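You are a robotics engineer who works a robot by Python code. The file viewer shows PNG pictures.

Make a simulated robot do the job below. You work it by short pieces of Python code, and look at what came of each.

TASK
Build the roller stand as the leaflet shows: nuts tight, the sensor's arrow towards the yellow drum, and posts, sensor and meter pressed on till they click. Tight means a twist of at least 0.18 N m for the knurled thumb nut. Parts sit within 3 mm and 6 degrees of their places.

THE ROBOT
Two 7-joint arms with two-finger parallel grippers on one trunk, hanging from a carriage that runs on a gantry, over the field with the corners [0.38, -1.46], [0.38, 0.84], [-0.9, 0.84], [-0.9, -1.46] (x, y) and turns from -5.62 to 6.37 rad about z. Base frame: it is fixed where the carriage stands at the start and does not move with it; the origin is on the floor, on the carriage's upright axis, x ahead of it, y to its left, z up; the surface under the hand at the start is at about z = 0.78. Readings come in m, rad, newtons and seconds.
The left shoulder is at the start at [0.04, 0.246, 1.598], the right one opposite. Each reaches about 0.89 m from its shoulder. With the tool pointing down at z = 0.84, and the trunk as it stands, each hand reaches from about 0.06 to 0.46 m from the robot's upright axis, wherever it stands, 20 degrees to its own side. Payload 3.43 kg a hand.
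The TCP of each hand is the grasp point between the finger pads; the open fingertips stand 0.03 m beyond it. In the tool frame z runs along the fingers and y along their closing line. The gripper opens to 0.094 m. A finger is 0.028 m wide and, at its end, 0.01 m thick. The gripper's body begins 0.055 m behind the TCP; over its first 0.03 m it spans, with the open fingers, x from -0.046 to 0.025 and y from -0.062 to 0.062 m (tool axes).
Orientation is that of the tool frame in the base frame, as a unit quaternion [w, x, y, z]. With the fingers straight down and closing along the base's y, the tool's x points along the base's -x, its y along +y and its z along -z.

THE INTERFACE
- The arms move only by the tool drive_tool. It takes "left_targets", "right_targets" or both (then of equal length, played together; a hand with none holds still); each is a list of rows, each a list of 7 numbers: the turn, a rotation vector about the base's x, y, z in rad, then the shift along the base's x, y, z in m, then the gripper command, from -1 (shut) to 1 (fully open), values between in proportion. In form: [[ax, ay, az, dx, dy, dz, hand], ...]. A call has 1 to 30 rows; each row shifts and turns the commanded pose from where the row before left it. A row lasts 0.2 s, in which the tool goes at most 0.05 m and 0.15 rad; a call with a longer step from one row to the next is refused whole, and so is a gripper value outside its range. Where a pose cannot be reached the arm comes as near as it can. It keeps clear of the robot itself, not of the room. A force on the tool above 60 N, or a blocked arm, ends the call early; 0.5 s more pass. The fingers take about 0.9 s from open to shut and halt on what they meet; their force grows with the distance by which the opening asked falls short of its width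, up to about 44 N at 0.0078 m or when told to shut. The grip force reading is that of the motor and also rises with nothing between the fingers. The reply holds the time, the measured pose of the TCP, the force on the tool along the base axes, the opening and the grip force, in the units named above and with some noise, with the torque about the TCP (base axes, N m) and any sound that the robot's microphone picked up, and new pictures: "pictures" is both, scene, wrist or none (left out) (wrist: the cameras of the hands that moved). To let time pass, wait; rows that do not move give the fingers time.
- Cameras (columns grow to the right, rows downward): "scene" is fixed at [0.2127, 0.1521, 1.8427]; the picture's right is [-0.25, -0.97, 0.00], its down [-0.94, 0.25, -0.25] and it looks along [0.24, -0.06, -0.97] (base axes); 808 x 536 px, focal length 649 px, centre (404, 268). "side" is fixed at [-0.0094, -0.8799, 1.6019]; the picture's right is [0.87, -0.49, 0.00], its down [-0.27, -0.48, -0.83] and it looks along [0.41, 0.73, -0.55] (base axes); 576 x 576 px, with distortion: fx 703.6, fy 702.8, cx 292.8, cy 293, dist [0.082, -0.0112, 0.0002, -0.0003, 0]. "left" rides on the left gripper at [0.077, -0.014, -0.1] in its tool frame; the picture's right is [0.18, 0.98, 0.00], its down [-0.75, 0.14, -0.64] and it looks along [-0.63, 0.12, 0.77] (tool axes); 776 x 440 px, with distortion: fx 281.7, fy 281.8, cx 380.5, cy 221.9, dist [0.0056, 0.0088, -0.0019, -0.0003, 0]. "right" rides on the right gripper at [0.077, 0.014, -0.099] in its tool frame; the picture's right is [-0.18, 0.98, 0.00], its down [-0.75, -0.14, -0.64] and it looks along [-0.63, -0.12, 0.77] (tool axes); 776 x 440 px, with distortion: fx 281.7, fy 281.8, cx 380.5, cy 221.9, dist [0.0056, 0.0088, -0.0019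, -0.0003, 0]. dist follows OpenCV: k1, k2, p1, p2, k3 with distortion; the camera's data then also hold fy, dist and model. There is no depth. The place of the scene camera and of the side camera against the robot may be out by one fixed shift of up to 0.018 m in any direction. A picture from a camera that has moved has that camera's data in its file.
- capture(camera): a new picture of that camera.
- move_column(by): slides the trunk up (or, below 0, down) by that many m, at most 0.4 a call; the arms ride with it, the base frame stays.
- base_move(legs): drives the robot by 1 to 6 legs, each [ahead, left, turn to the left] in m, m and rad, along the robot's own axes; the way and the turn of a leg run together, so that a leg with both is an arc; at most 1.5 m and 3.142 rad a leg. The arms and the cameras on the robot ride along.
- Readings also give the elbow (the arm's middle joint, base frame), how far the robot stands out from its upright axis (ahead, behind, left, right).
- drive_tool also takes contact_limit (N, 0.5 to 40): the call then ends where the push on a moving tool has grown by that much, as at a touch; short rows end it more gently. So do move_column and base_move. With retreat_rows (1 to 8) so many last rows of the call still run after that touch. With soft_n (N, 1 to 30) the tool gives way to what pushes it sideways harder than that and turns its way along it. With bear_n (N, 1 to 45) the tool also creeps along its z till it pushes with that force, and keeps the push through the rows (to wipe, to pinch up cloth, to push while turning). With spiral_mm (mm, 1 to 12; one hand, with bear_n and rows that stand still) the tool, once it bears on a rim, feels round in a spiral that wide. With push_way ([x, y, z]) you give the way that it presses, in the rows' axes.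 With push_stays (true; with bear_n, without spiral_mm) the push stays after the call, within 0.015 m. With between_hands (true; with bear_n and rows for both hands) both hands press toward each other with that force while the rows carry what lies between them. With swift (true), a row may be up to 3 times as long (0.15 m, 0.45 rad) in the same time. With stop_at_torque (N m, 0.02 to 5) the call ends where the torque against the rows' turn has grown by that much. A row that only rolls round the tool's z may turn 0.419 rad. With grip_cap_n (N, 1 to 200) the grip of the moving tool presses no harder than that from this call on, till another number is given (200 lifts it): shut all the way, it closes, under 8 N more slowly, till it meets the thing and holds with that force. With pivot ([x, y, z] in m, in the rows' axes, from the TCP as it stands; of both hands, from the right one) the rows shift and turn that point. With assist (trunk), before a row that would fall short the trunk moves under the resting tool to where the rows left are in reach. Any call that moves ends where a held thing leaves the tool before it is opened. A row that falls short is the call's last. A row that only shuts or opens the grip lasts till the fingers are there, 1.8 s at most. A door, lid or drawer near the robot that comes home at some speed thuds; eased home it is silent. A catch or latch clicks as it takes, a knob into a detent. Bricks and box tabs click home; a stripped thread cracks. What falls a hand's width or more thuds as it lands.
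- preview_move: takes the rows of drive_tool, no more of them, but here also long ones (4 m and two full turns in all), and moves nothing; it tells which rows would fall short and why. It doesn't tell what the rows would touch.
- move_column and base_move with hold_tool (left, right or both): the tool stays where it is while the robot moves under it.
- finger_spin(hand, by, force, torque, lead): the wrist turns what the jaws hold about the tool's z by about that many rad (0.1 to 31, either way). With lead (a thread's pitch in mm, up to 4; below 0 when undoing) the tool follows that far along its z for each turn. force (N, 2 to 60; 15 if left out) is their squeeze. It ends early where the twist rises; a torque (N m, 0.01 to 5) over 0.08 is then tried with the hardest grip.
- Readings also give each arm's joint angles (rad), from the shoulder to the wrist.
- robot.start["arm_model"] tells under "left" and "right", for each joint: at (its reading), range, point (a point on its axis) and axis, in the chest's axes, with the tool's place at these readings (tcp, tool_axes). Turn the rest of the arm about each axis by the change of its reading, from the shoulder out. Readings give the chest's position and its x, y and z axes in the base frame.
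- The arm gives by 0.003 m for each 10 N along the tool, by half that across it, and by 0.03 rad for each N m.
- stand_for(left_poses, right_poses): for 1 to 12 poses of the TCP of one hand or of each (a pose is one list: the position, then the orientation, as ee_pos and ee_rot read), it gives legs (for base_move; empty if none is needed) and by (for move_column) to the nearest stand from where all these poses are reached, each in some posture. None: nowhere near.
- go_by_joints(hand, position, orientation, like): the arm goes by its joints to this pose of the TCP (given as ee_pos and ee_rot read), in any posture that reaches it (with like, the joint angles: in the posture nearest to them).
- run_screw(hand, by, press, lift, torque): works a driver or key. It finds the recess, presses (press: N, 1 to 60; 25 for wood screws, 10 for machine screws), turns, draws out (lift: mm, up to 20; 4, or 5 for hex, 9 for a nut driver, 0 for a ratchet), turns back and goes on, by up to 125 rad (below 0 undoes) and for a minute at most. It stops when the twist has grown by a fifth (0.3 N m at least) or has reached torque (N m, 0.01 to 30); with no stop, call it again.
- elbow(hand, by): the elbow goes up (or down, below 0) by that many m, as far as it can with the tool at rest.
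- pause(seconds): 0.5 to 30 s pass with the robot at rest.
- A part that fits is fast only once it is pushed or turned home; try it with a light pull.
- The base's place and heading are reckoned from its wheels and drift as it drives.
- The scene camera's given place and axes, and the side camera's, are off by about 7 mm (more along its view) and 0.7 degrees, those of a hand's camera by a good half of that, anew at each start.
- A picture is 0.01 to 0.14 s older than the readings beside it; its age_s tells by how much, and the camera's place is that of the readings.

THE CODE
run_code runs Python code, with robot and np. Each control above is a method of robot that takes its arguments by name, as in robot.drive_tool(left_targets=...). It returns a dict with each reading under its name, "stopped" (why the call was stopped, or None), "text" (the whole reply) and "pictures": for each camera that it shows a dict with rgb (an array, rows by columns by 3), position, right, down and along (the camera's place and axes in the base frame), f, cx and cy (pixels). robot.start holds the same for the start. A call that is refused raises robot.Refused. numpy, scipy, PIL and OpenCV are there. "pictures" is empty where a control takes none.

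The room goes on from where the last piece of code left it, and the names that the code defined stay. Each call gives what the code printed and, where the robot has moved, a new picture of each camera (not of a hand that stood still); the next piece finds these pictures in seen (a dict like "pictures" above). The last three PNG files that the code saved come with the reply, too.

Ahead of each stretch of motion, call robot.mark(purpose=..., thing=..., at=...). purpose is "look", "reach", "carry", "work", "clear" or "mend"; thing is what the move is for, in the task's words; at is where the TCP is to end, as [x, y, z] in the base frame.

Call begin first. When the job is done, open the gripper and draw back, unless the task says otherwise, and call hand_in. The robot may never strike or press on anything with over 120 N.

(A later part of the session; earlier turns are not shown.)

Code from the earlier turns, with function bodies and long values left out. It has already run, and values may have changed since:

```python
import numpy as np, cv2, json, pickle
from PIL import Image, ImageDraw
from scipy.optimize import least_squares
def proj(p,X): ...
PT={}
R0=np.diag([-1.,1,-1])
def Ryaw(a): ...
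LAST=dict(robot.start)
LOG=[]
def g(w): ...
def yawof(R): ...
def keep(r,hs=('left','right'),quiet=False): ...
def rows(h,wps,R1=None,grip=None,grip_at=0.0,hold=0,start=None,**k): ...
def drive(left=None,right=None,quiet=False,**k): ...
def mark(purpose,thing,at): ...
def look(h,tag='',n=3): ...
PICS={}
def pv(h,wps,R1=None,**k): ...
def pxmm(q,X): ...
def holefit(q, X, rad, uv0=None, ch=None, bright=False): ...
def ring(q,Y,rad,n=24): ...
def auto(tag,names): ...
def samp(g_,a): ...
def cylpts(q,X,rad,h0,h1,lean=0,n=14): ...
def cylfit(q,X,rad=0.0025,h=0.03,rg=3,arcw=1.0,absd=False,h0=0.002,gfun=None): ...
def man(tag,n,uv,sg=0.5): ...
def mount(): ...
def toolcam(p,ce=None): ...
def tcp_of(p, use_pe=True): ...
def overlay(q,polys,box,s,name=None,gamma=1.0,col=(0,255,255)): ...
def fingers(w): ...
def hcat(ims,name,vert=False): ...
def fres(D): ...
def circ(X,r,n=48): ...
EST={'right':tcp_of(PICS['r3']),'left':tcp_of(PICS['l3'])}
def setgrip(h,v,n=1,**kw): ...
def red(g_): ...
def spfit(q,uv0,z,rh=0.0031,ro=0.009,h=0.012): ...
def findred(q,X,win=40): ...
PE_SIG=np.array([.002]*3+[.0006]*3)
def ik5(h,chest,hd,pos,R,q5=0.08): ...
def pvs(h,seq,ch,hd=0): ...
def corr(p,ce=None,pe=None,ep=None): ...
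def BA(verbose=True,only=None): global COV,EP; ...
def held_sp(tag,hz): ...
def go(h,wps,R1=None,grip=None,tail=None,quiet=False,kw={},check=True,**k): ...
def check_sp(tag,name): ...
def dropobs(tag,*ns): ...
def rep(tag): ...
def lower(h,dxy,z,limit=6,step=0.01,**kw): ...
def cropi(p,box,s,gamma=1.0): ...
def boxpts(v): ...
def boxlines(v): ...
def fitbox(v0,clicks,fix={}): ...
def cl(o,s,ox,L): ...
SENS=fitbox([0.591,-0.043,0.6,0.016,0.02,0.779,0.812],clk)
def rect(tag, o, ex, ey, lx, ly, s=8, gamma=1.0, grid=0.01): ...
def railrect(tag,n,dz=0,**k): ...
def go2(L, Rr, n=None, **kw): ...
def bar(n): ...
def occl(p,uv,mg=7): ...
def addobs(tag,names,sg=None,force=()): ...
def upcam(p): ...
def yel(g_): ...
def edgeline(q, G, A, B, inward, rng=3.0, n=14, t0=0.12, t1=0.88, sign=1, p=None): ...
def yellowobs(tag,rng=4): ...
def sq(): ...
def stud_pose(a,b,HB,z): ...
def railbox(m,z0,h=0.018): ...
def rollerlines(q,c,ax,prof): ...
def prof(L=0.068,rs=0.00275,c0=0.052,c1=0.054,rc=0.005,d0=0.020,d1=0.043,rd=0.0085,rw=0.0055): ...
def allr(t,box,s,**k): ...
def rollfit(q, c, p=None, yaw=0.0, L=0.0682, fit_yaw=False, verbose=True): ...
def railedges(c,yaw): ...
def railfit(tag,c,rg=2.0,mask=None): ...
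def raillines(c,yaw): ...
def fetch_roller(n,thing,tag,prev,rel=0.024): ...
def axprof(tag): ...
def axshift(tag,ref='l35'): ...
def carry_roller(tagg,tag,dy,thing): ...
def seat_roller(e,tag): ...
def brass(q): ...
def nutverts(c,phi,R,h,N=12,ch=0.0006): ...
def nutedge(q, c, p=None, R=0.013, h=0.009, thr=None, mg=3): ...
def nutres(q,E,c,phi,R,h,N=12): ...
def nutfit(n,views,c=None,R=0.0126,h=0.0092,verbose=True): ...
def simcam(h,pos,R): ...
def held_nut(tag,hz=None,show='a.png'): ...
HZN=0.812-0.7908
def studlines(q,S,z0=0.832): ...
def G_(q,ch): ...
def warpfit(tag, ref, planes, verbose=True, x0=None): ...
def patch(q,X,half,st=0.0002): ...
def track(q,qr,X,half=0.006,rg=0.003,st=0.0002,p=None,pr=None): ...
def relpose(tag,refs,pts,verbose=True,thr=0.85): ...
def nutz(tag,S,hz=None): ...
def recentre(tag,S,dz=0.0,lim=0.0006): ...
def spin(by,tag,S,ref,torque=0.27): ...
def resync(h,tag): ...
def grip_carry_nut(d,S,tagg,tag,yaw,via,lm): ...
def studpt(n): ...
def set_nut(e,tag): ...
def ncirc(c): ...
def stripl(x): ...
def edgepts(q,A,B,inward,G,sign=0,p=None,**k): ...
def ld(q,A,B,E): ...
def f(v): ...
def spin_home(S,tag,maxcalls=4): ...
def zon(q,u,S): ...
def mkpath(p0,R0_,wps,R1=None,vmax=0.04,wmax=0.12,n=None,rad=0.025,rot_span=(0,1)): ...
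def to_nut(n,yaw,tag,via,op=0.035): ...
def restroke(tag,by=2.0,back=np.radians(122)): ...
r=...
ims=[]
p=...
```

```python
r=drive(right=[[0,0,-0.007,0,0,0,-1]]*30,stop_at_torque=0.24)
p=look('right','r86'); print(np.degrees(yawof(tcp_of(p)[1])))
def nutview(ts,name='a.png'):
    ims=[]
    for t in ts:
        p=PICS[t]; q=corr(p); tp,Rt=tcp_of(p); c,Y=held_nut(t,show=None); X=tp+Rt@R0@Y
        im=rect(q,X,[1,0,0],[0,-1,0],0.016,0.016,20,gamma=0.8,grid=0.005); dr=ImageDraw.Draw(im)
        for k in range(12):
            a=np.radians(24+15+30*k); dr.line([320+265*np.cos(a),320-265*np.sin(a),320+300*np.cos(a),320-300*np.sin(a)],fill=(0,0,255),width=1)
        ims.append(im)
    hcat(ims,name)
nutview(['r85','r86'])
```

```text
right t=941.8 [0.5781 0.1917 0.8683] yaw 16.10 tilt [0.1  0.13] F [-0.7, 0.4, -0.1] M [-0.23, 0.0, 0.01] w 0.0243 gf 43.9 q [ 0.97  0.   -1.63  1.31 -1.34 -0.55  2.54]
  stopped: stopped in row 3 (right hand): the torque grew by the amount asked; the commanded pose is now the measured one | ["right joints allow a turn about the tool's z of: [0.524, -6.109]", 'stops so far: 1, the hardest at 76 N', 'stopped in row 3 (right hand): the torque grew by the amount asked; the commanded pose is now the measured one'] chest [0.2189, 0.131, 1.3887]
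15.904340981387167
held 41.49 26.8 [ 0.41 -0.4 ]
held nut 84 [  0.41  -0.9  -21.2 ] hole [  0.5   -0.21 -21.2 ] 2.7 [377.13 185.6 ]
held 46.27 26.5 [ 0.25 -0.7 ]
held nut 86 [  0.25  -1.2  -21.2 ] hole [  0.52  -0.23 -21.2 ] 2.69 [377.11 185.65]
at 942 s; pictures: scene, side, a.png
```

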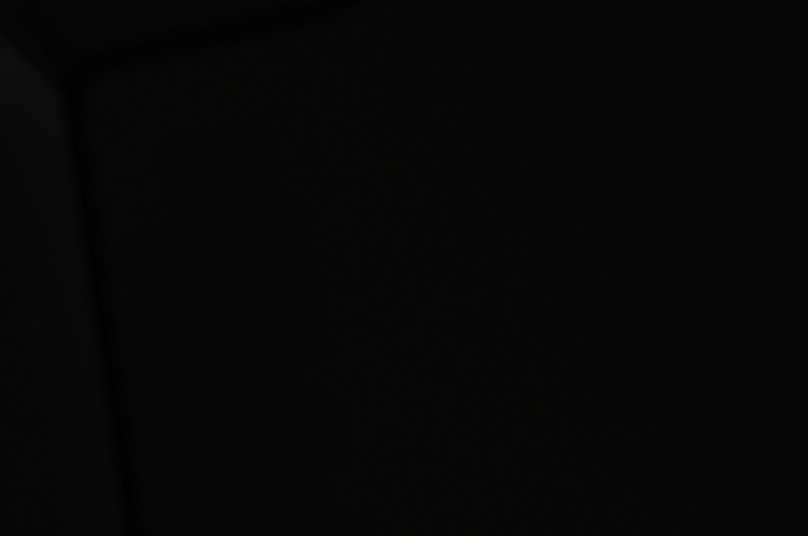

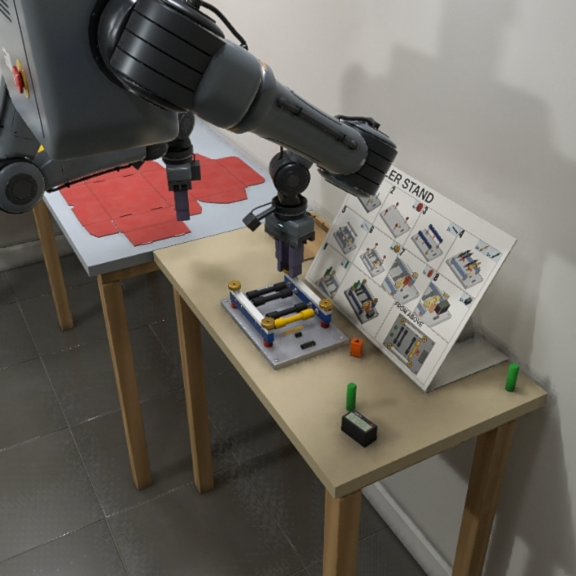

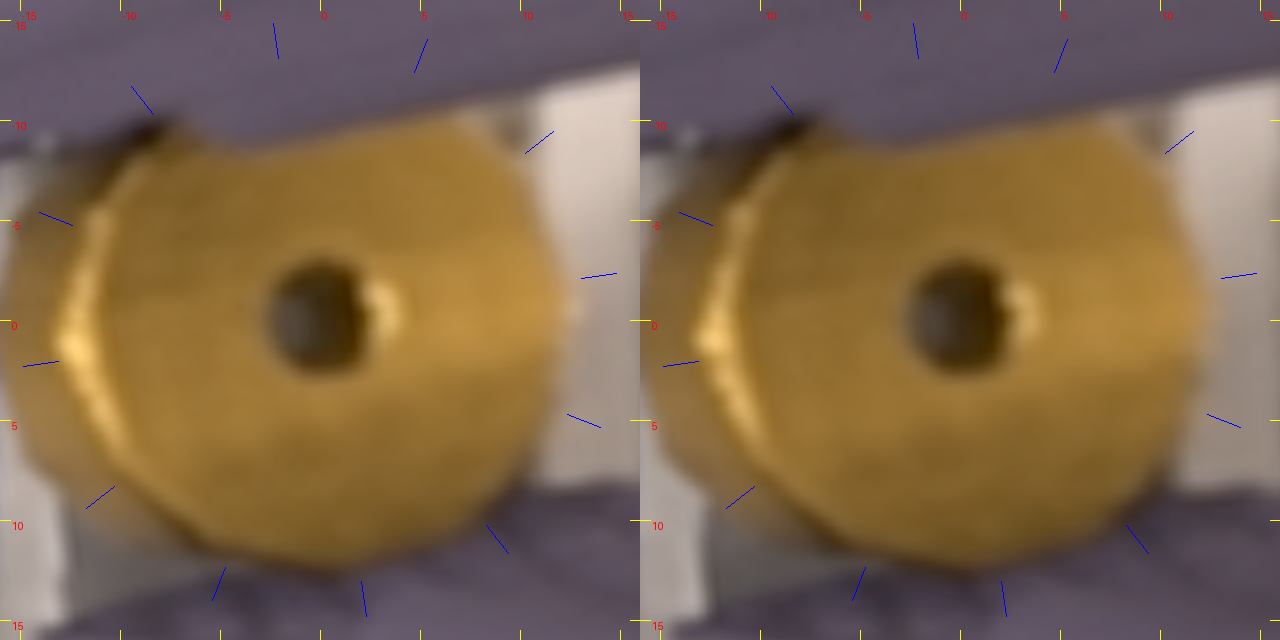

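```python
def hullres(q,E,V):
    H=cv2.convexHull(proj(q,V).astype(np.float32)*16)
    return np.array([cv2.pointPolygonTest(H,(float(x*16),float(y*16)),True)/16 for x,y in E])
def hulledge(q,V,G,p=None,rng=3.0,thr=8,step=1.5,mg=3,skip=None):
    # edge points near the outline of the hull of V; G is greater inside
    H=cv2.convexHull(proj(q,V).astype(np.float32))[:,0].astype(float); c=H.mean(0); out=[]; ds=np.arange(-rng,rng+.01,0.25)
    for a,b in zip(H,np.roll(H,-1,0)):
        L=np.linalg.norm(b-a); t=(b-a)/L; n=np.array([t[1],-t[0]]); n=n if (c-a)@n>0 else -n
        for s_ in (np.arange(1.5,L-1.4,step) if L>4 else [L/2]):
            u=a+t*s_
            if not(5<u[0]<G.shape[1]-5 and 5<u[1]<G.shape[0]-5) or (p is not None and occl(p,u,mg)) or (skip is not None and skip(u)): continue
            v=samp(G,u+(ds[:,None]+0.6)*n)-samp(G,u+(ds[:,None]-0.6)*n); k=np.argmax(v)
            if v[k]<thr or k in(0,len(ds)-1): continue
            w=np.clip(v-0.5*v[k],0,None)*(np.abs(ds-ds[k])<2); out.append(u+(w*ds).sum()/w.sum()*n)
    return np.array(out).reshape(-1,2)
def numjac(f,h=0.03): return lambda v:np.array([(f(v+h*e)-f(v-h*e))/(2*h) for e in np.eye(len(v))]).T
def fithull(model,v0,tags,Gf,prior=None,rngs=(5,3,2),thr=8,sig=0.25,verbose=True,Q=None):
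    v=np.array(v0,float); Q=Q or {t:corr(PICS[t]) for t in tags}; GG={t:np.ascontiguousarray(Gf(Q[t]['rgb'].astype(np.float32)),np.float32) for t in tags}; k=len(v); x=np.r_[v,np.zeros(2*len(tags))]
    for rg in rngs:
        sh=lambda x,i:np.r_[x[k+2*i:k+2*i+2]*1e-3,0]
        E=[hulledge(Q[t],model(x[:k])+sh(x,i),GG[t],PICS[t],rg,thr) for i,t in enumerate(tags)]
        def f(x): return np.concatenate([hullres(Q[t],E[i],model(x[:k])+sh(x,i))/1.0 for i,t in enumerate(tags)]+[x[k:]/sig]+([prior(x[:k])] if prior else []))
        s=least_squares(f,x,jac=numjac(f),loss='soft_l1',f_scale=0.5,max_nfev=10); x=s.x
    if verbose: print(x[:k].round(2),[(t,len(E[i]),x[k+2*i:k+2*i+2].round(1).tolist(),round(float(np.median(np.abs(hullres(Q[t],E[i],model(x[:k])+sh(x,i))))),2) if len(E[i]) else None) for i,t in enumerate(tags)])
    return x[:k],x[k:].reshape(-1,2)
def boxm(z0): return lambda v:boxpts([v[0]*1e-3,v[1]*1e-3,np.radians(v[2]),v[3]*1e-3,v[4]*1e-3,z0,v[5]*1e-3])
dark=lambda f:-f[...,2]
for t in ['r57','r58','r62','l55','l56']:
    try: yellowobs(t)
    except Exception as ex: print(t,'y',ex)
addobs('r57',['n2']); addobs('r62',['n1','n2']); BA(only=['r57','r58','r62','l55','l56'])
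ZP=0.7922
tg=['r4','r12','r23','r64','r69','r57','l36','l41','l26','l27']
tg=[t for t in tg]
vS,_=fithull(boxm(ZP),[515.3,38,0,10,5,800],['r4','r23','r64','r69','r57','r62','l41','l26','l27','l55'],dark)
vM,_=fithull(boxm(ZP),[515.3,3,0,27,5,800],['r4','r12','r23','r64','r69','r57','r62','l41','l36','l43'],dark)
def showfit(V,lines,tags,name,half=0.022,px=380,gamma=0.7,sh=None):
    ims=[]
    for t in tags:
        q=corr(PICS[t]); c=V.mean(0); u=proj(q,c)[0]; h=int(half*1000*pxmm(q,c)); ims.append(overlay(q,lines,(int(u[0])-h,int(u[1])-h,int(u[0])+h,int(u[1])+h),px/2/h,gamma=gamma,col=(255,0,255)))
    hcat(ims,name)
def bl(v,z0): return boxlines([v[0]*1e-3,v[1]*1e-3,np.radians(v[2]),v[3]*1e-3,v[4]*1e-3,z0,v[5]*1e-3])
showfit(boxm(ZP)(vS),bl(vS,ZP),['r64','r69','l41','l55'],'a.png',half=0.012); showfit(boxm(ZP)(vM),bl(vM,ZP),['r64','r69','l41','r62'],'b.png')
```

```text
right r57 n 5 rms 0.17 [-0.5  0.1  2.  -0.6  0.1 -0.1] []
right r58 n 4 rms 0.20 [ 0.2  1.   0.1  0.2 -0.1 -0.2] []
right r62 n 2 rms 0.08 [-0.9 -1.6  0.4  0.6 -0.2  0.2] []
[514.21  39.18  -0.48  10.04   5.66 798.88] [('r4', 18, [0.2, 0.1], 0.21), ('r23', 15, [0.1, 0.1], 0.69), ('r64', 19, [-0.1, -0.4], 0.31), ('r69', 33, [-0.3, -0.4], 0.33), ('r57', 13, [0.1, -0.0], 0.25), ('r62', 16, [-0.3, -0.5], 0.14), ('l41', 9, [-0.0, 0.9], 0.2), ('l26', 16, [0.0, -0.1], 0.12), ('l27', 19, [0.0, 0.2], 0.13), ('l55', 15, [0.1, 0.5], 0.08)]
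[514.74   4.28   0.26  27.86   1.62 799.26] [('r4', 29, [0.0, -0.1], 0.11), ('r12', 33, [0.8, -3.3], 0.14), ('r23', 42, [-0.0, 0.6], 0.43), ('r64', 41, [-0.2, -0.1], 0.09), ('r69', 48, [-0.4, -0.2], 0.16), ('r57', 29, [-0.0, 0.1], 0.23), ('r62', 6, [0.0, 0.0], 0.41), ('l41', 38, [0.0, 1.3], 0.1), ('l36', 12, [0.0, -1.4], 0.36), ('l43', 61, [0.1, 2.2], 0.22)]
at 942 s; pictures: a.png, b.png
```

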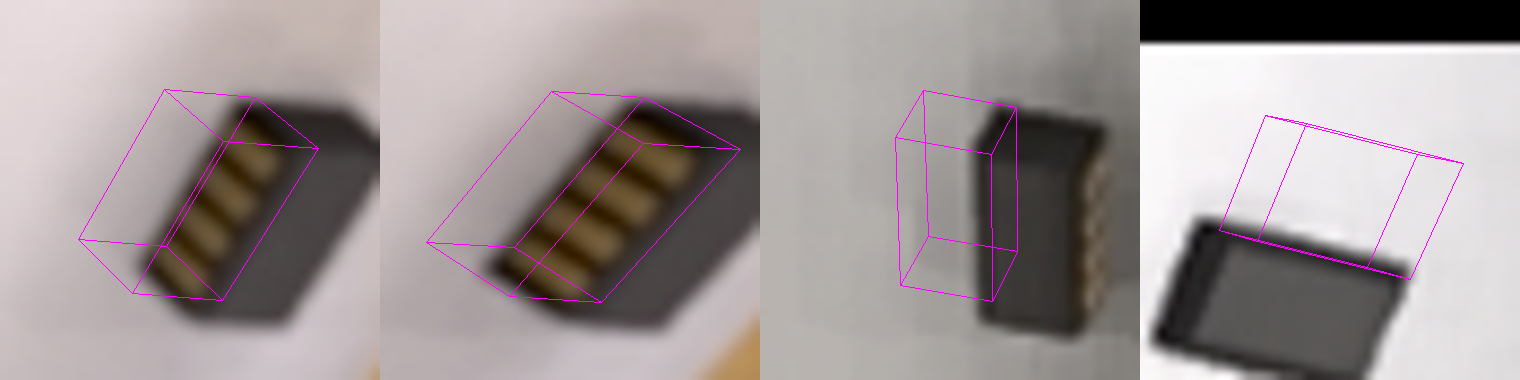

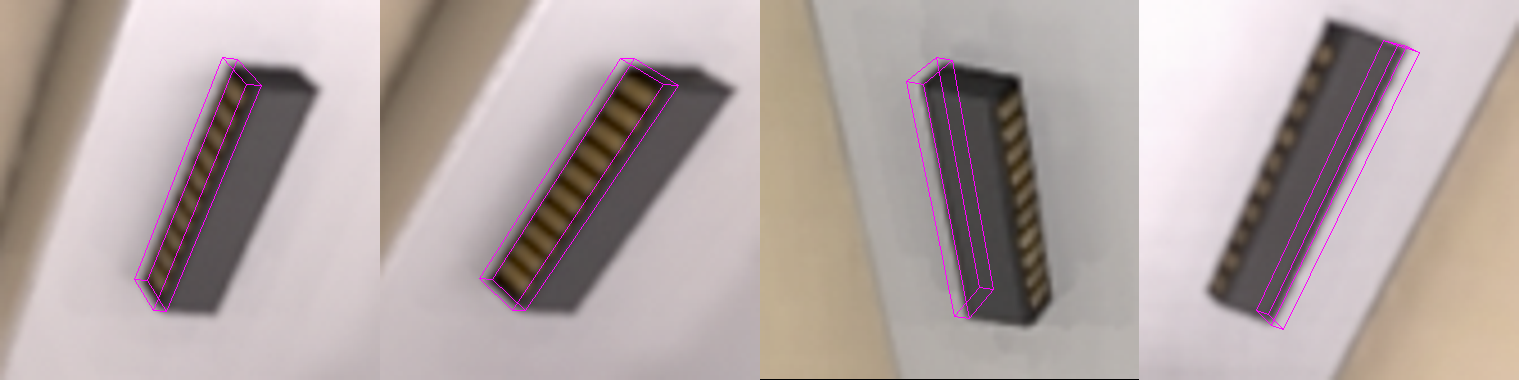

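```python
vS,_=fithull(boxm(ZP),[515.3,44.5,0,10.5,6,799],['r4','r23','r64','r69','r57','r62','l41','l26','l27','l55','l56'],dark)
vM,_=fithull(boxm(ZP),[515.3,8,0,28,6,799],['r4','r12','r23','r64','r69','r57','r62','l41','l36','l43'],dark)
showfit(boxm(ZP)(vS),bl(vS,ZP),['r64','r69','l41','l55'],'a.png',half=0.012); showfit(boxm(ZP)(vM),bl(vM,ZP),['r64','r69','l41','r62'],'b.png')
print(SENS)
orange=lambda f:(f[...,0]-f[...,1])/(f[...,0]+f[...,1]+10)*255
ZT=0.7785
vO,_=fithull(boxm(ZT),[591.8,-42.6,38.5,16,20,808.5],['r66','r67','r68_0','l41','l43','r71','r16'],orange,thr=10)
showfit(boxm(ZT)(vO),bl(vO,ZT),['r66','r68_0','l41','r71'],'c.png',half=0.025)
```

```text
[515.09  44.25   0.28  11.92   6.68 798.49] [('r4', 57, [0.3, 0.2], 0.13), ('r23', 26, [0.1, -0.0], 0.2), ('r64', 52, [0.1, -0.2], 0.24), ('r69', 60, [0.1, 0.0], 0.12), ('r57', 40, [0.2, -0.0], 0.19), ('r62', 54, [-0.4, 0.1], 0.22), ('l41', 39, [0.1, -0.2], 0.26), ('l26', 45, [-0.1, -0.1], 0.16), ('l27', 63, [-0.2, 0.2], 0.22), ('l55', 48, [-0.0, 0.6], 0.14), ('l56', 54, [-0.8, -0.1], 0.12)]
[515.2    8.28   0.04  27.91   7.51 798.56] [('r4', 78, [0.1, 0.1], 0.13), ('r12', 111, [-0.0, 0.1], 0.07), ('r23', 50, [0.1, -0.1], 0.13), ('r64', 92, [-0.0, -0.2], 0.13), ('r69', 104, [-0.0, -0.1], 0.12), ('r57', 54, [-0.0, -0.2], 0.14), ('r62', 105, [-0.4, 0.1], 0.07), ('l41', 84, [-0.0, -0.0], 0.12), ('l36', 74, [0.0, 0.0], 0.17), ('l43', 96, [0.1, 0.5], 0.08)]
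[ 0.59184105 -0.04256038  0.67206401  0.01568727  0.01972049  0.77801354  0.80854167]
[590.7  -41.66  38.44  15.57  19.18 810.28] [('r66', 83, [0.1, 0.0], 0.12), ('r67', 96, [0.3, 0.1], 0.13), ('r68_0', 117, [-1.3, 0.2], 0.32), ('l41', 105, [-0.3, -0.3], 0.24), ('l43', 118, [-0.1, 0.4], 0.21), ('r71', 77, [0.3, -0.9], 0.39), ('r16', 87, [0.0, -0.2], 0.15)]
at 942 s; pictures: a.png, b.png, c.png
```

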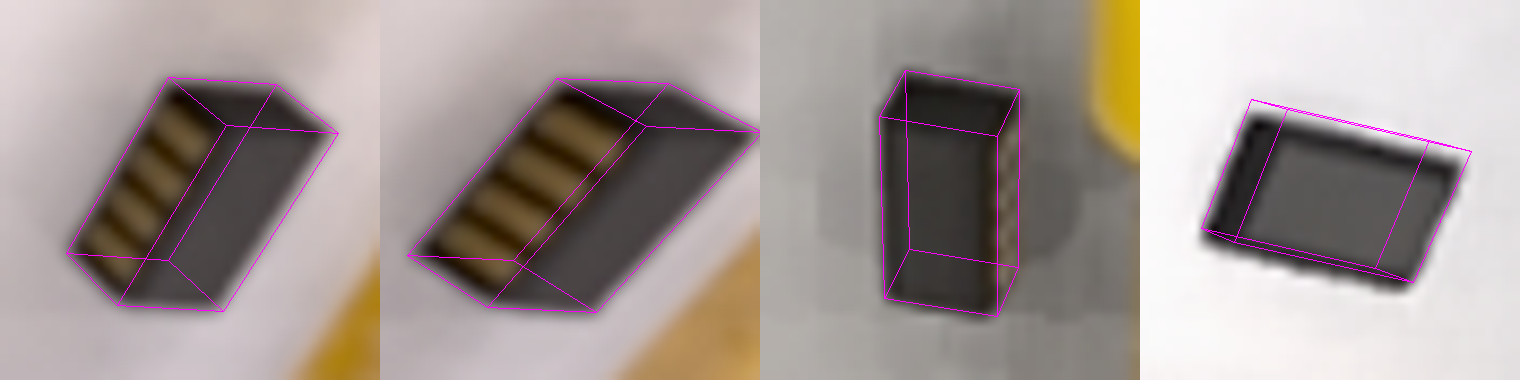

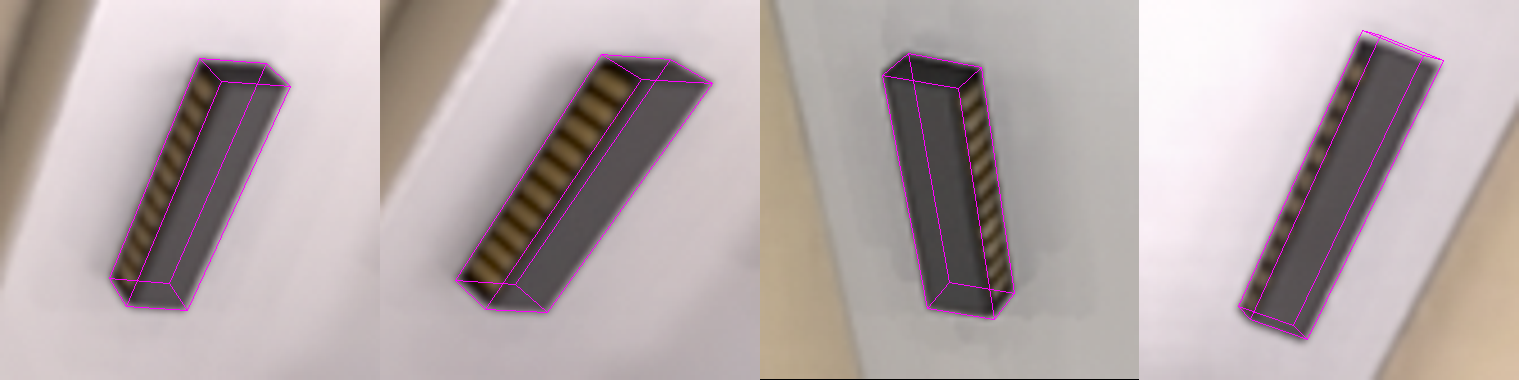

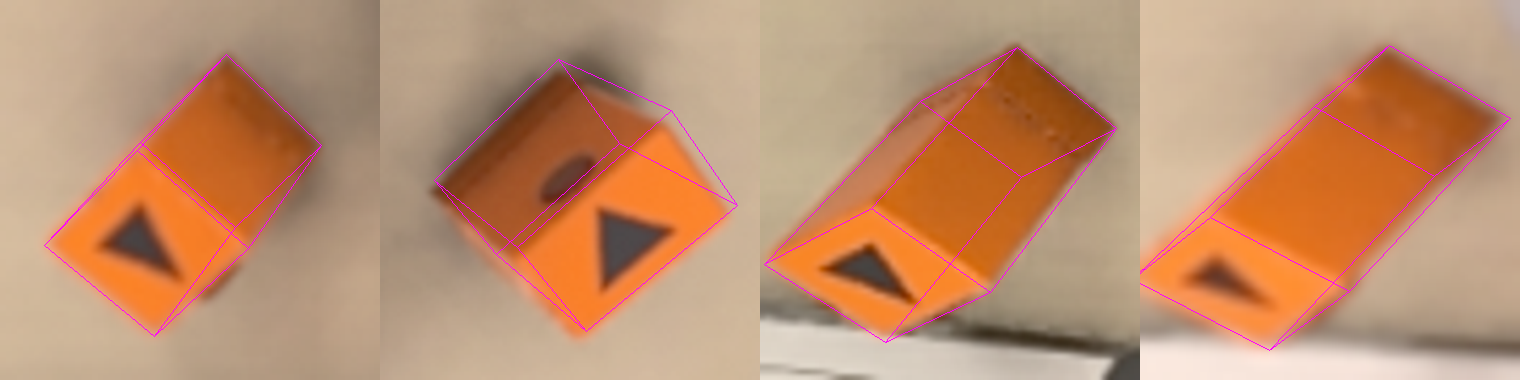

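```python
vO,_=fithull(boxm(ZT),vO,['r66','r67','l41','l43','r16','r14','r15'],orange,thr=10,rngs=(3,2))
SC=np.array([vO[0]*1e-3,vO[1]*1e-3,vO[5]*1e-3]); SY=np.radians(vO[2])
ims=[rect(t,SC,[1,0,0],[0,-1,0],0.018,0.018,12,grid=0.005) for t in ['r66','r67','r16']]
for im in ims: ImageDraw.Draw(im).line([216,216,216+200*np.cos(SY),216-200*np.sin(SY)],fill=(0,0,255))
hcat(ims,'b.png')
resync('right','r86'); p0=EST['right'][0]
mark('clear','thumb nut',p0+[0,0,0.036])
setgrip('right',g(0.034))
OFFS=0.0055
tgt=np.r_[SC[:2]-OFFS*np.array([np.cos(SY),np.sin(SY)]),0.8235]
mark('reach','sensor',tgt)
go('right',[p0+[0,0,0.036],np.r_[tgt[0]-0.003,tgt[1]+0.03,0.903],np.r_[tgt[:2],0.885],np.r_[tgt[:2],0.851]],Ryaw(SY),rad=0.03,vmax=0.042,rot_span=(0.1,0.85),hold=1)
print(LAST['right_elbow'])
tag='r87'; p=look('right',tag); tp,Rt=rep(tag)
v,_=fithull(boxm(ZT),vO,[tag],orange,thr=10,prior=lambda v:(v[2:]-vO[2:])*np.array([0.5,5,5,5]),sig=0.01)
d=np.r_[v[:2]*1e-3,0]-tp; print('sensor in tool',(Rt.T@d*1000).round(2),v[2]-np.degrees(yawof(Rt)))
overlay(corr(p),bl(v,ZT),(310,90,450,220),8,'a.png',gamma=0.8,col=(0,0,255))
```

```text
[590.79 -41.88  38.44  15.61  19.51 809.88] [('r66', 84, [0.1, 0.1], 0.12), ('r67', 95, [0.3, 0.2], 0.16), ('l41', 105, [-0.1, -0.2], 0.29), ('l43', 118, [0.0, 0.4], 0.22), ('r16', 88, [0.0, -0.1], 0.15), ('r14', 141, [-0.1, -0.1], 0.18), ('r15', 148, [-0.1, -0.1], 0.17)]
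EST [0.5779 0.192  0.8681]
right t=942.5 [0.5782 0.1918 0.8683] yaw 16.10 tilt [0.1  0.13] F [0.2, 0.6, -0.3] M [0.02, -0.03, 0.0] w 0.0344 gf 0.1 q [ 0.97  0.   -1.63  1.3  -1.34 -0.55  2.54]
  stopped: None | ['left_mean force: [0.1, -0.16, 0.0]', 'right_mean force: [0.33, -0.12, -0.18]', "right joints allow a turn about the tool's z of: [0.524, -6.109]", 'stops so far: 1, the hardest at 76 N'] chest [0.2189, 0.131, 1.3887]
right t=945.5 [ 0.5844 -0.0451  0.8513] yaw 38.43 tilt [0. 0.] F [-0.5, -0.2, -0.2] M [-0.01, 0.0, 0.04] w 0.0344 gf 0.1 q [ 1.13  0.62 -1.89  1.73 -1.03 -0.44  1.94]
  stopped: None | ["right joints allow a turn about the tool's z of: [1.222, -5.236]", 'stops so far: 1, the hardest at 76 N'] chest [0.2189, 0.1303, 1.3887]
[0.5211, -0.2874, 1.2558]
r87 tcp [ 0.5846 -0.0454  0.85  ] - cmd [-1.9 -0.1 -1. ] yaw 38.64 tilt [-0.01  0.03]
[589.89 -42.91  37.78  15.52  19.33 809.79] [('r87', 97, [0.0, -0.0], 0.29)]
sensor in tool [ -6.13  -1.52 849.98] -0.8575730688844629
at 946 s; pictures: scene, right, side, b.png, a.png
```

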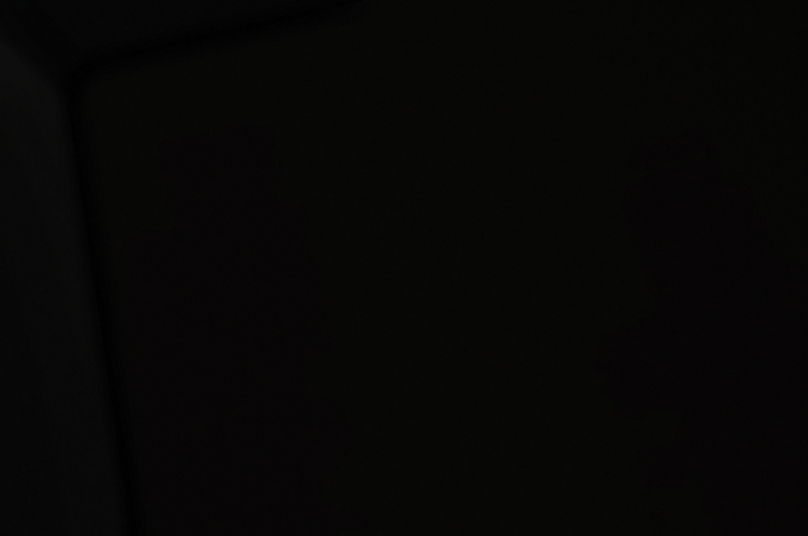

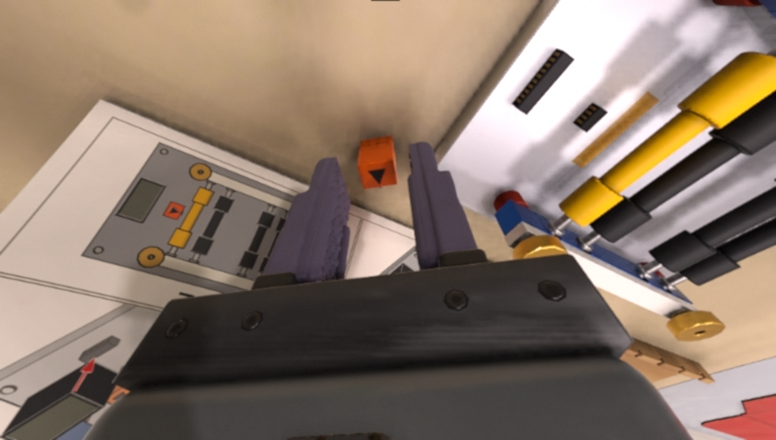

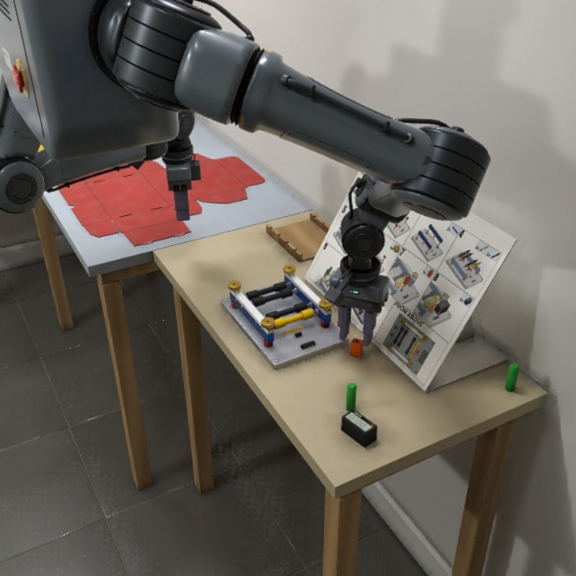

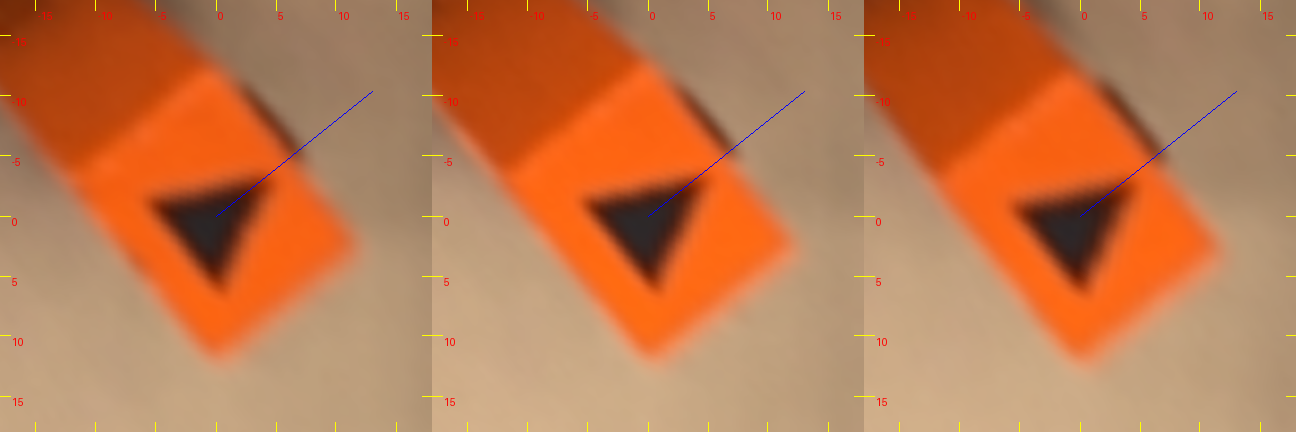

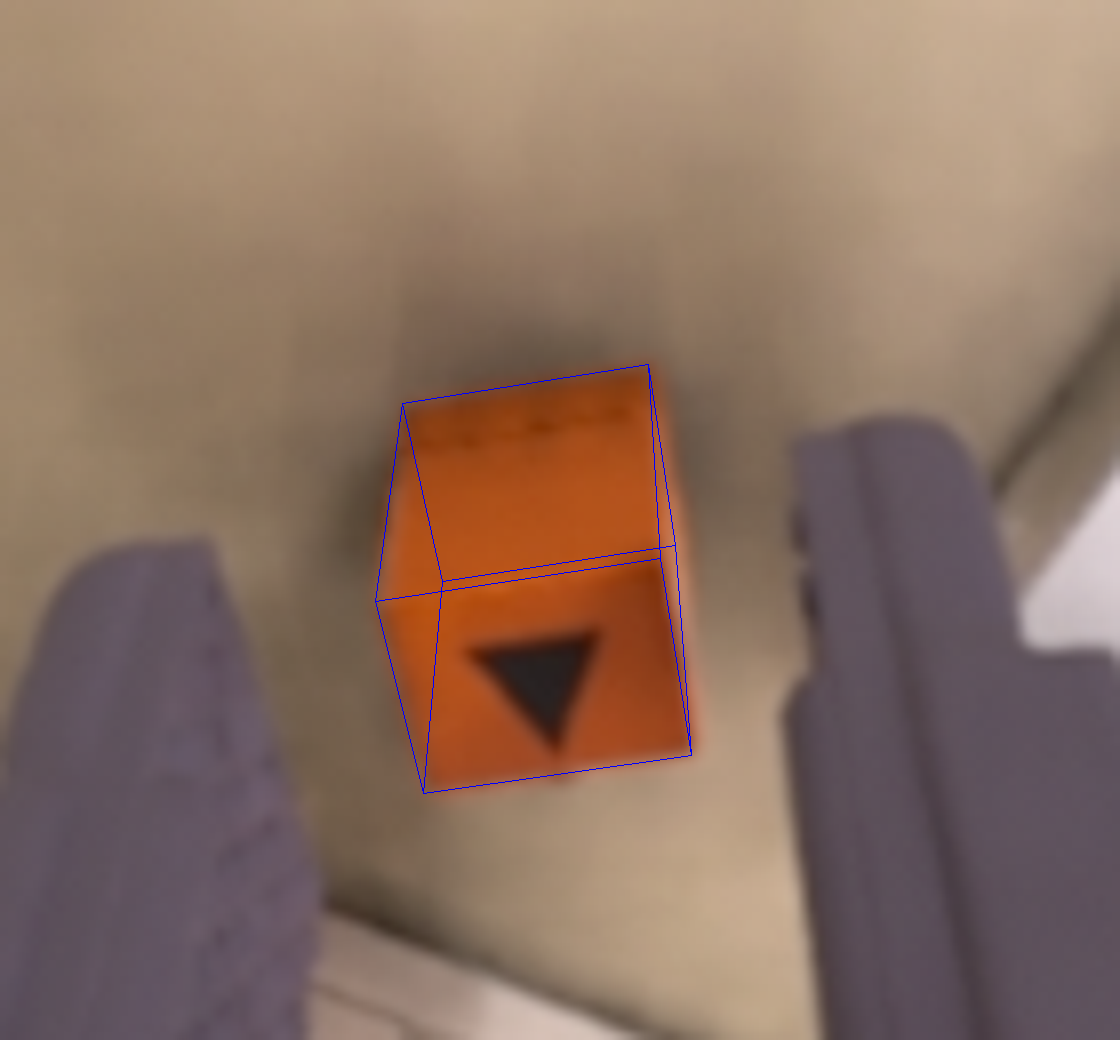

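```python
p0=EST['right'][0]
go('right',[np.r_[p0[:2]+[0.0005,-0.0005],0.8240]],vmax=0.015,tail=[-1])
tag='r88'; p=look('right',tag); yellowobs(tag); yellowobs('r87'); BA(only=[tag,'r87']); tp,Rt=rep(tag); rep('r87')
def heldbox(tag,v0,zb,Gf,thr=10,name='a.png',box=(320,110,440,230),fixdims=True,rngs=(4,2.5),pw=(0.5,5,5,5)):
    p=PICS[tag]; qu=upcam(p); v0=np.array(v0,float)
    v,_=fithull(boxm(zb),v0,[tag],Gf,thr=thr,prior=lambda v:(v[2:]-v0[2:])*np.array(pw),sig=0.01,Q={tag:qu},rngs=rngs)
    if name: overlay(qu,bl(v,zb),box,1000/(box[2]-box[0]),name,gamma=0.8,col=(0,0,255))
    return v
zbS=ZT-tp[2]; vH=heldbox(tag,[5.6,-0.4,0,15.8,19.8,(0.8099-tp[2])*1000],zbS,orange); print(zbS)
```

```text
right t=947.3 [ 0.5844 -0.0456  0.8247] yaw 38.43 tilt [0. 0.] F [0.0, 0.4, 0.5] M [0.0, 0.01, -0.01] w 0.0186 gf 44.1 q [ 1.08  0.6  -1.9   1.65 -0.98 -0.44  1.88]
  stopped: None | ["right joints allow a turn about the tool's z of: [1.222, -5.236]", 'stops so far: 1, the hardest at 76 N'] chest [0.2189, 0.1303, 1.3887]
right r88 n 4 rms 0.12 [-1.  -0.4  0.2 -0.5  0.3 -0.5] []
right r87 n 4 rms 0.08 [ 0.9  0.6 -0.6  0.6  0.3 -0.1] []
r88 tcp [ 0.5854 -0.0455  0.8234] - cmd [-1.5  0.3 -0.6] yaw 38.58 tilt [-0.01  0.08]
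r87 tcp [ 0.5853 -0.0451  0.8499] - cmd [-1.7  0.7 25.9] yaw 38.58 tilt [ 0.01 -0.02]
[  6.02  -0.39   0.04  15.37  19.8  -13.59] [('r88', 38, [-0.0, -0.0], 0.14)]
-0.04486244934996997
at 947 s; pictures: scene, right, side, a.png
```

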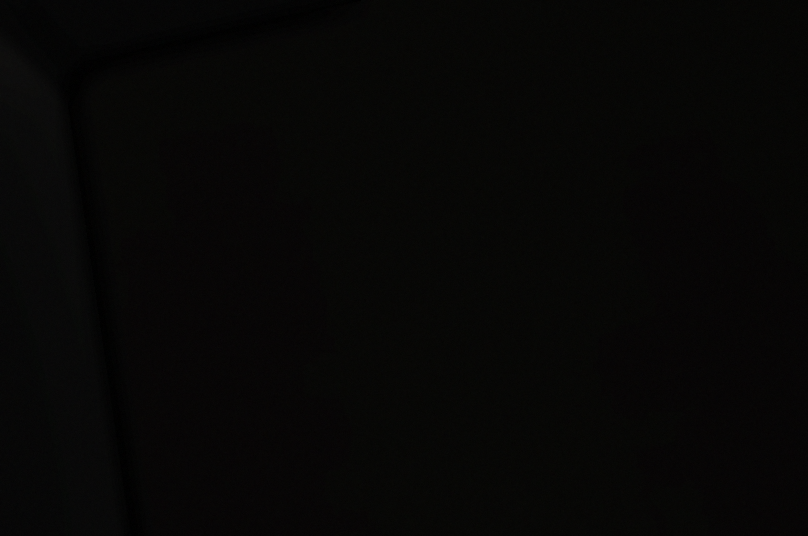

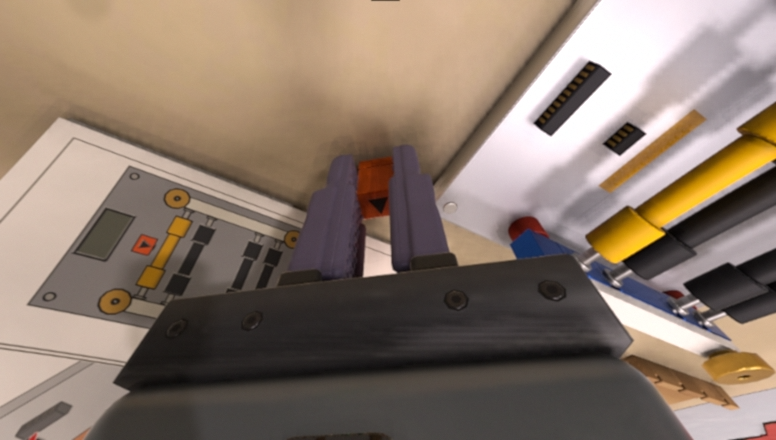

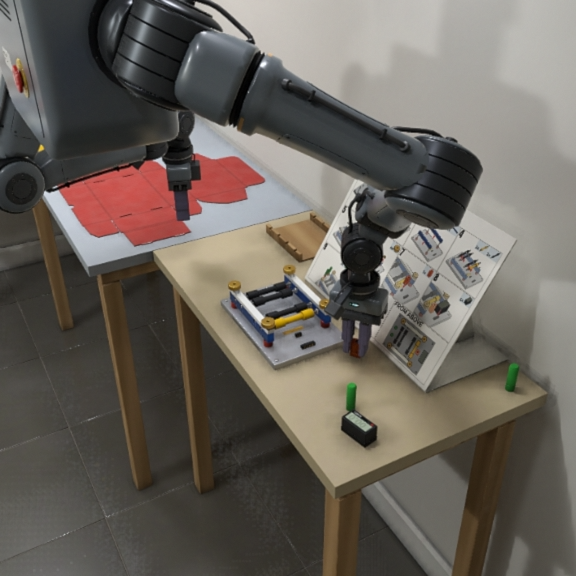

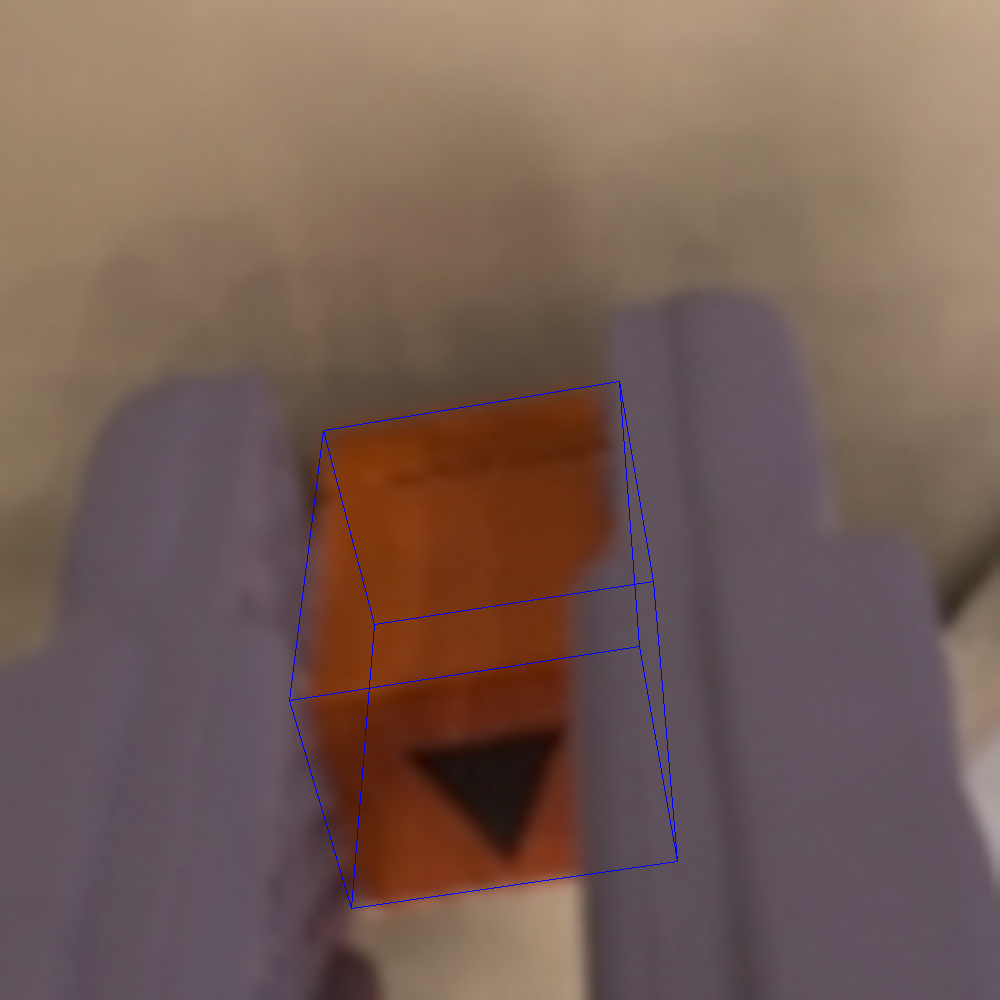

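```python
EST['right']=(EST['right'][0]+[-0.0015,0.0003,-0.0004],EST['right'][1]); p0=EST['right'][0]
HS=np.array([0.5152,0.04422]); R=Ryaw(np.pi/2); Hs=R0@np.array([vH[0]*1e-3,vH[1]*1e-3,0])
tgt=np.r_[HS-(R@Hs)[:2],0.866]; print(tgt)
mark('carry','sensor',np.r_[tgt[:2],0.838])
go('right',[p0+[0,0,0.045],np.array([0.522,-0.002,0.874]),tgt],R,rad=0.025,vmax=0.035,wmax=0.13,rot_span=(0.2,0.9),hold=1)
tag='r89'; p=look('right',tag); tp,Rt=rep(tag)
vH2=heldbox(tag,vH,zbS,orange,name=None)
q=corr(p); overlay(q,bl(vS,ZP)+bl(vM,ZP),(310,60,450,230),7,'a.png',gamma=0.8,col=(255,0,255))
```

```text
[0.51480601 0.03819734 0.866     ]
right t=951.0 [0.5149 0.0369 0.8668] yaw 90.16 tilt [ 0.16 -0.16] F [-0.6, 1.2, -0.1] M [0.03, 0.03, 0.02] w 0.0186 gf 44.1 q [ 1.18  0.41 -2.    1.87 -1.09 -0.52  1.42]
  stopped: None | ["right joints allow a turn about the tool's z of: [1.745, -4.712]", 'stops so far: 1, the hardest at 76 N'] chest [0.2195, 0.1322, 1.3869]
r89 tcp [0.5166 0.0388 0.8665] - cmd [1.8 0.6 0.5] yaw 90.08 tilt [ 0.18 -0.06]
[  5.42   1.17   6.07  15.39  19.8  -13.57] [('r89', 38, [-0.0, -0.0], 0.6)]
at 951 s; pictures: scene, right, side, a.png
```

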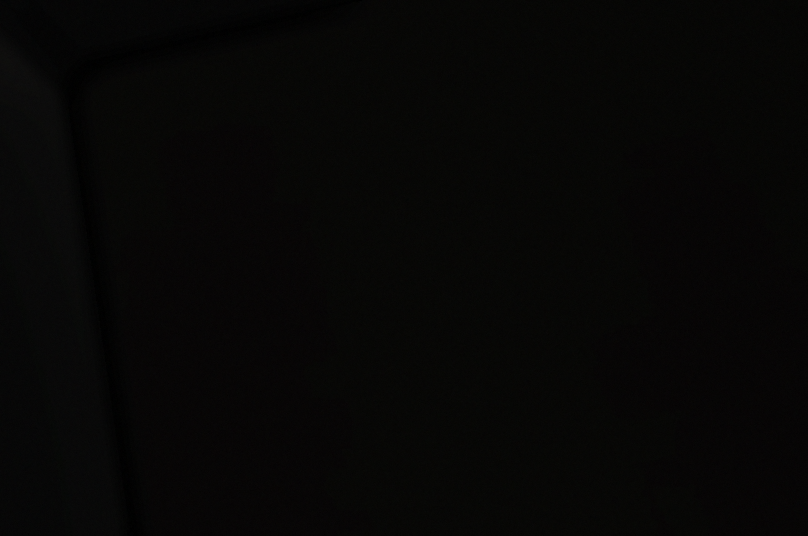

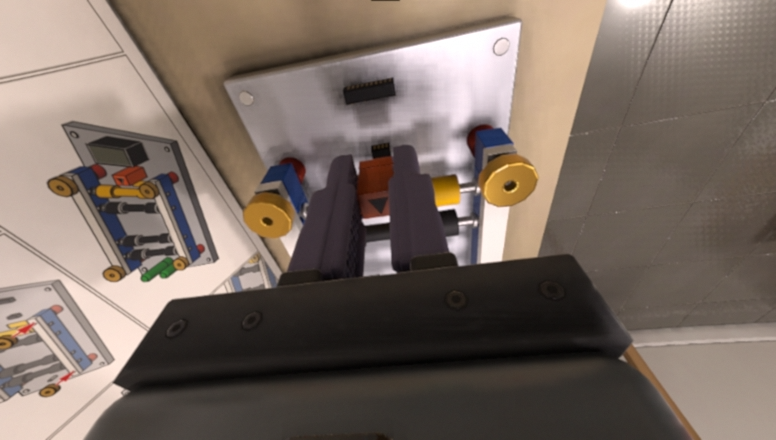

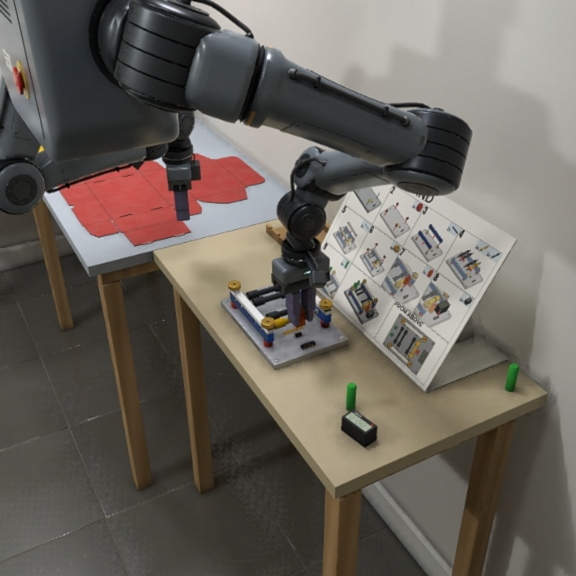

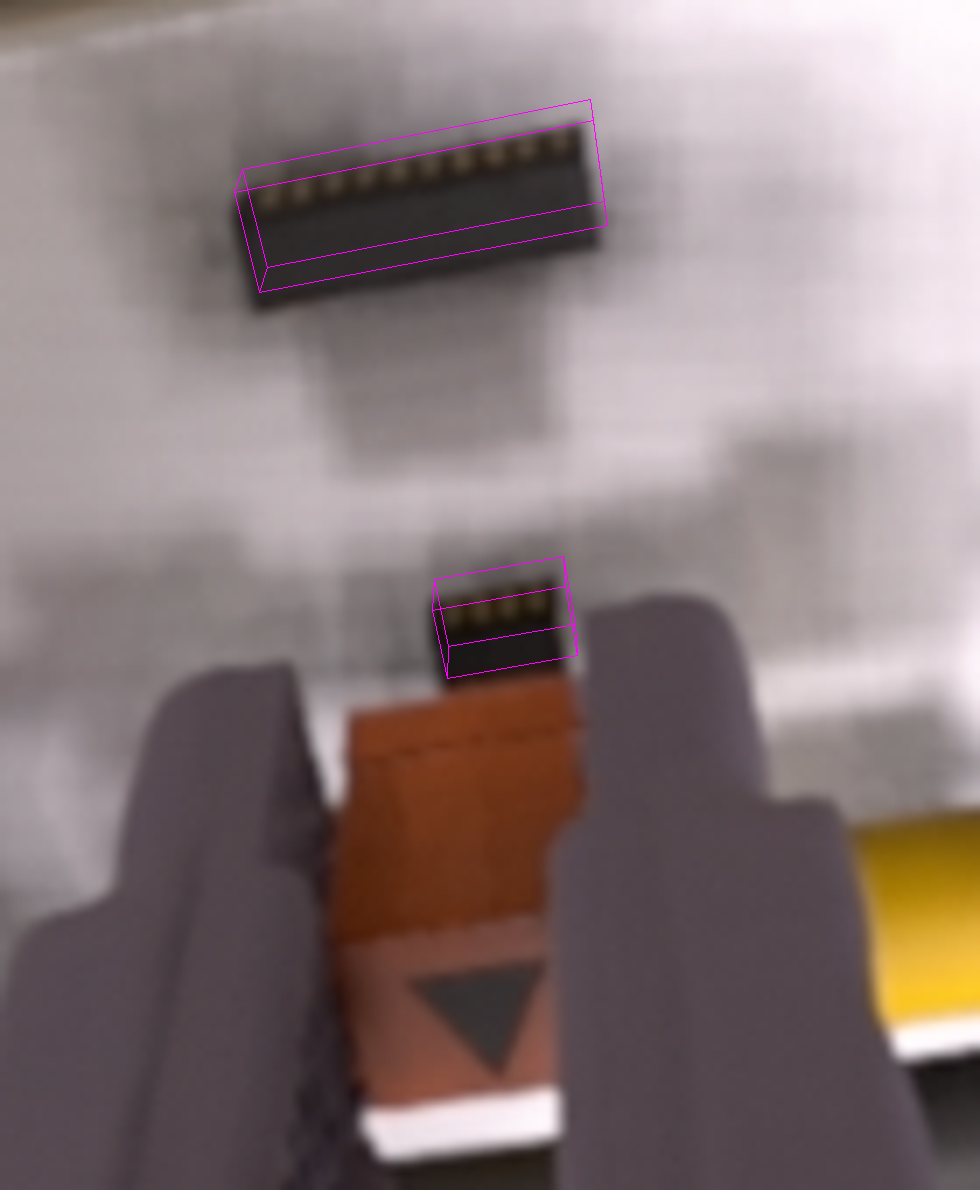

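```python
NZ=0.847
NUTS={'FR':np.array([0.4533,0.0482,NZ]),'BR':np.array([0.5772,0.0483,NZ]),'FL':np.array([0.4533,0.1922,NZ]),'BL':np.array([0.5772,0.1921,NZ])}
def posefit(tag,hulls,pts,rngs=(5,2.5),verbose=True,sig=PE_SIG*1.5):
    p=PICS[tag]; pe=p.get('pe',np.zeros(6))*1e3; F=p['rgb'].astype(np.float32)
    for rg in rngs:
        q=corr(p,None,pe*1e-3); E=[hulledge(q,V,np.ascontiguousarray(Gf(F),np.float32),p,rg,8,skip=sk) for V,Gf,sk in hulls]
        def f(v):
            q=corr(p,None,v*1e-3)
            return np.concatenate([hullres(q,e,h[0])/1.0 for e,h in zip(E,hulls)]+[(proj(q,X)[0]-np.array(u))/s_ for X,u,s_ in pts]+[v*1e-3/sig])
        s=least_squares(f,pe,jac=numjac(f),loss='soft_l1',f_scale=1.0,max_nfev=12); pe=s.x
    p['pe']=pe*1e-3; q=corr(p)
    if verbose: print(tag,'pe',pe.round(2),[(len(e),round(float(np.median(np.abs(hullres(q,e,h[0])))),2) if len(e) else None) for e,h in zip(E,hulls)],[(proj(q,X)[0]-np.array(u)).round(1).tolist() for X,u,s_ in pts])
    return q
tag='r89'; p=PICS[tag]; q=corr(p)
uF=holefit(q,NUTS['FR'],0.0027,uv0=(508,186))[0]; uB=holefit(q,NUTS['BR'],0.0027,uv0=(267,221))[0]
u1=holefit(q,PT['scFR'],0.0038,uv0=(500.5,46),bright=True)[0]; u2=holefit(q,PT['scBR'],0.0038,uv0=(246.5,98.5),bright=True)[0]; print(uF,uB,u1,u2)
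q=posefit(tag,[(boxm(ZP)(vM),dark,None),(boxm(ZP)(vS),dark,lambda u:u[1]>153)],[(NUTS['FR'],uF,0.5),(NUTS['BR'],uB,0.5),(PT['scFR'],u1,0.6),(PT['scBR'],u2,0.6)])
tp,Rt=rep(tag)
Sw=tp+Rt@R0@np.array([vH[0]*1e-3,vH[1]*1e-3,zbS]); print('sensor bottom centre',Sw.round(4),'to correct',((HS-Sw[:2])*1000).round(2))
B=[tp+(Rt@R0@L.T).T for L in bl(vH,zbS)]
overlay(q,bl(vS,ZP)+bl(vM,ZP)+B+[circ(PT['scFR'],0.004),circ(PT['scBR'],0.004),circ(NUTS['FR'],0.0027),circ(NUTS['BR'],0.0027)],(225,25,545,235),4.8,'a.png',gamma=0.8,col=(255,0,255))
overlay(q,bl(vS,ZP)+B,(345,130,415,225),11,'b.png',gamma=0.7,col=(0,255,255))
```

```text
[510.39169817 186.03104823] [267.59160292 221.31870566] [502.68454443  43.73060503] [246.34098808  98.56668663]
r89 pe [-1.    1.21 -1.02 -0.79 -1.08 -0.85] [(79, 0.2), (14, 0.13)] [[0.2, -0.0], [-0.1, 0.4], [-1.1, 3.1], [-0.1, -0.6]]
r89 tcp [0.5159 0.0376 0.8656] - cmd [ 1.1 -0.6 -0.4] yaw 89.99 tilt [ 0.12 -0.07]
sensor bottom centre [0.5164 0.0437 0.8207] to correct [-1.19  0.49]
at 951 s; pictures: a.png, b.png
```

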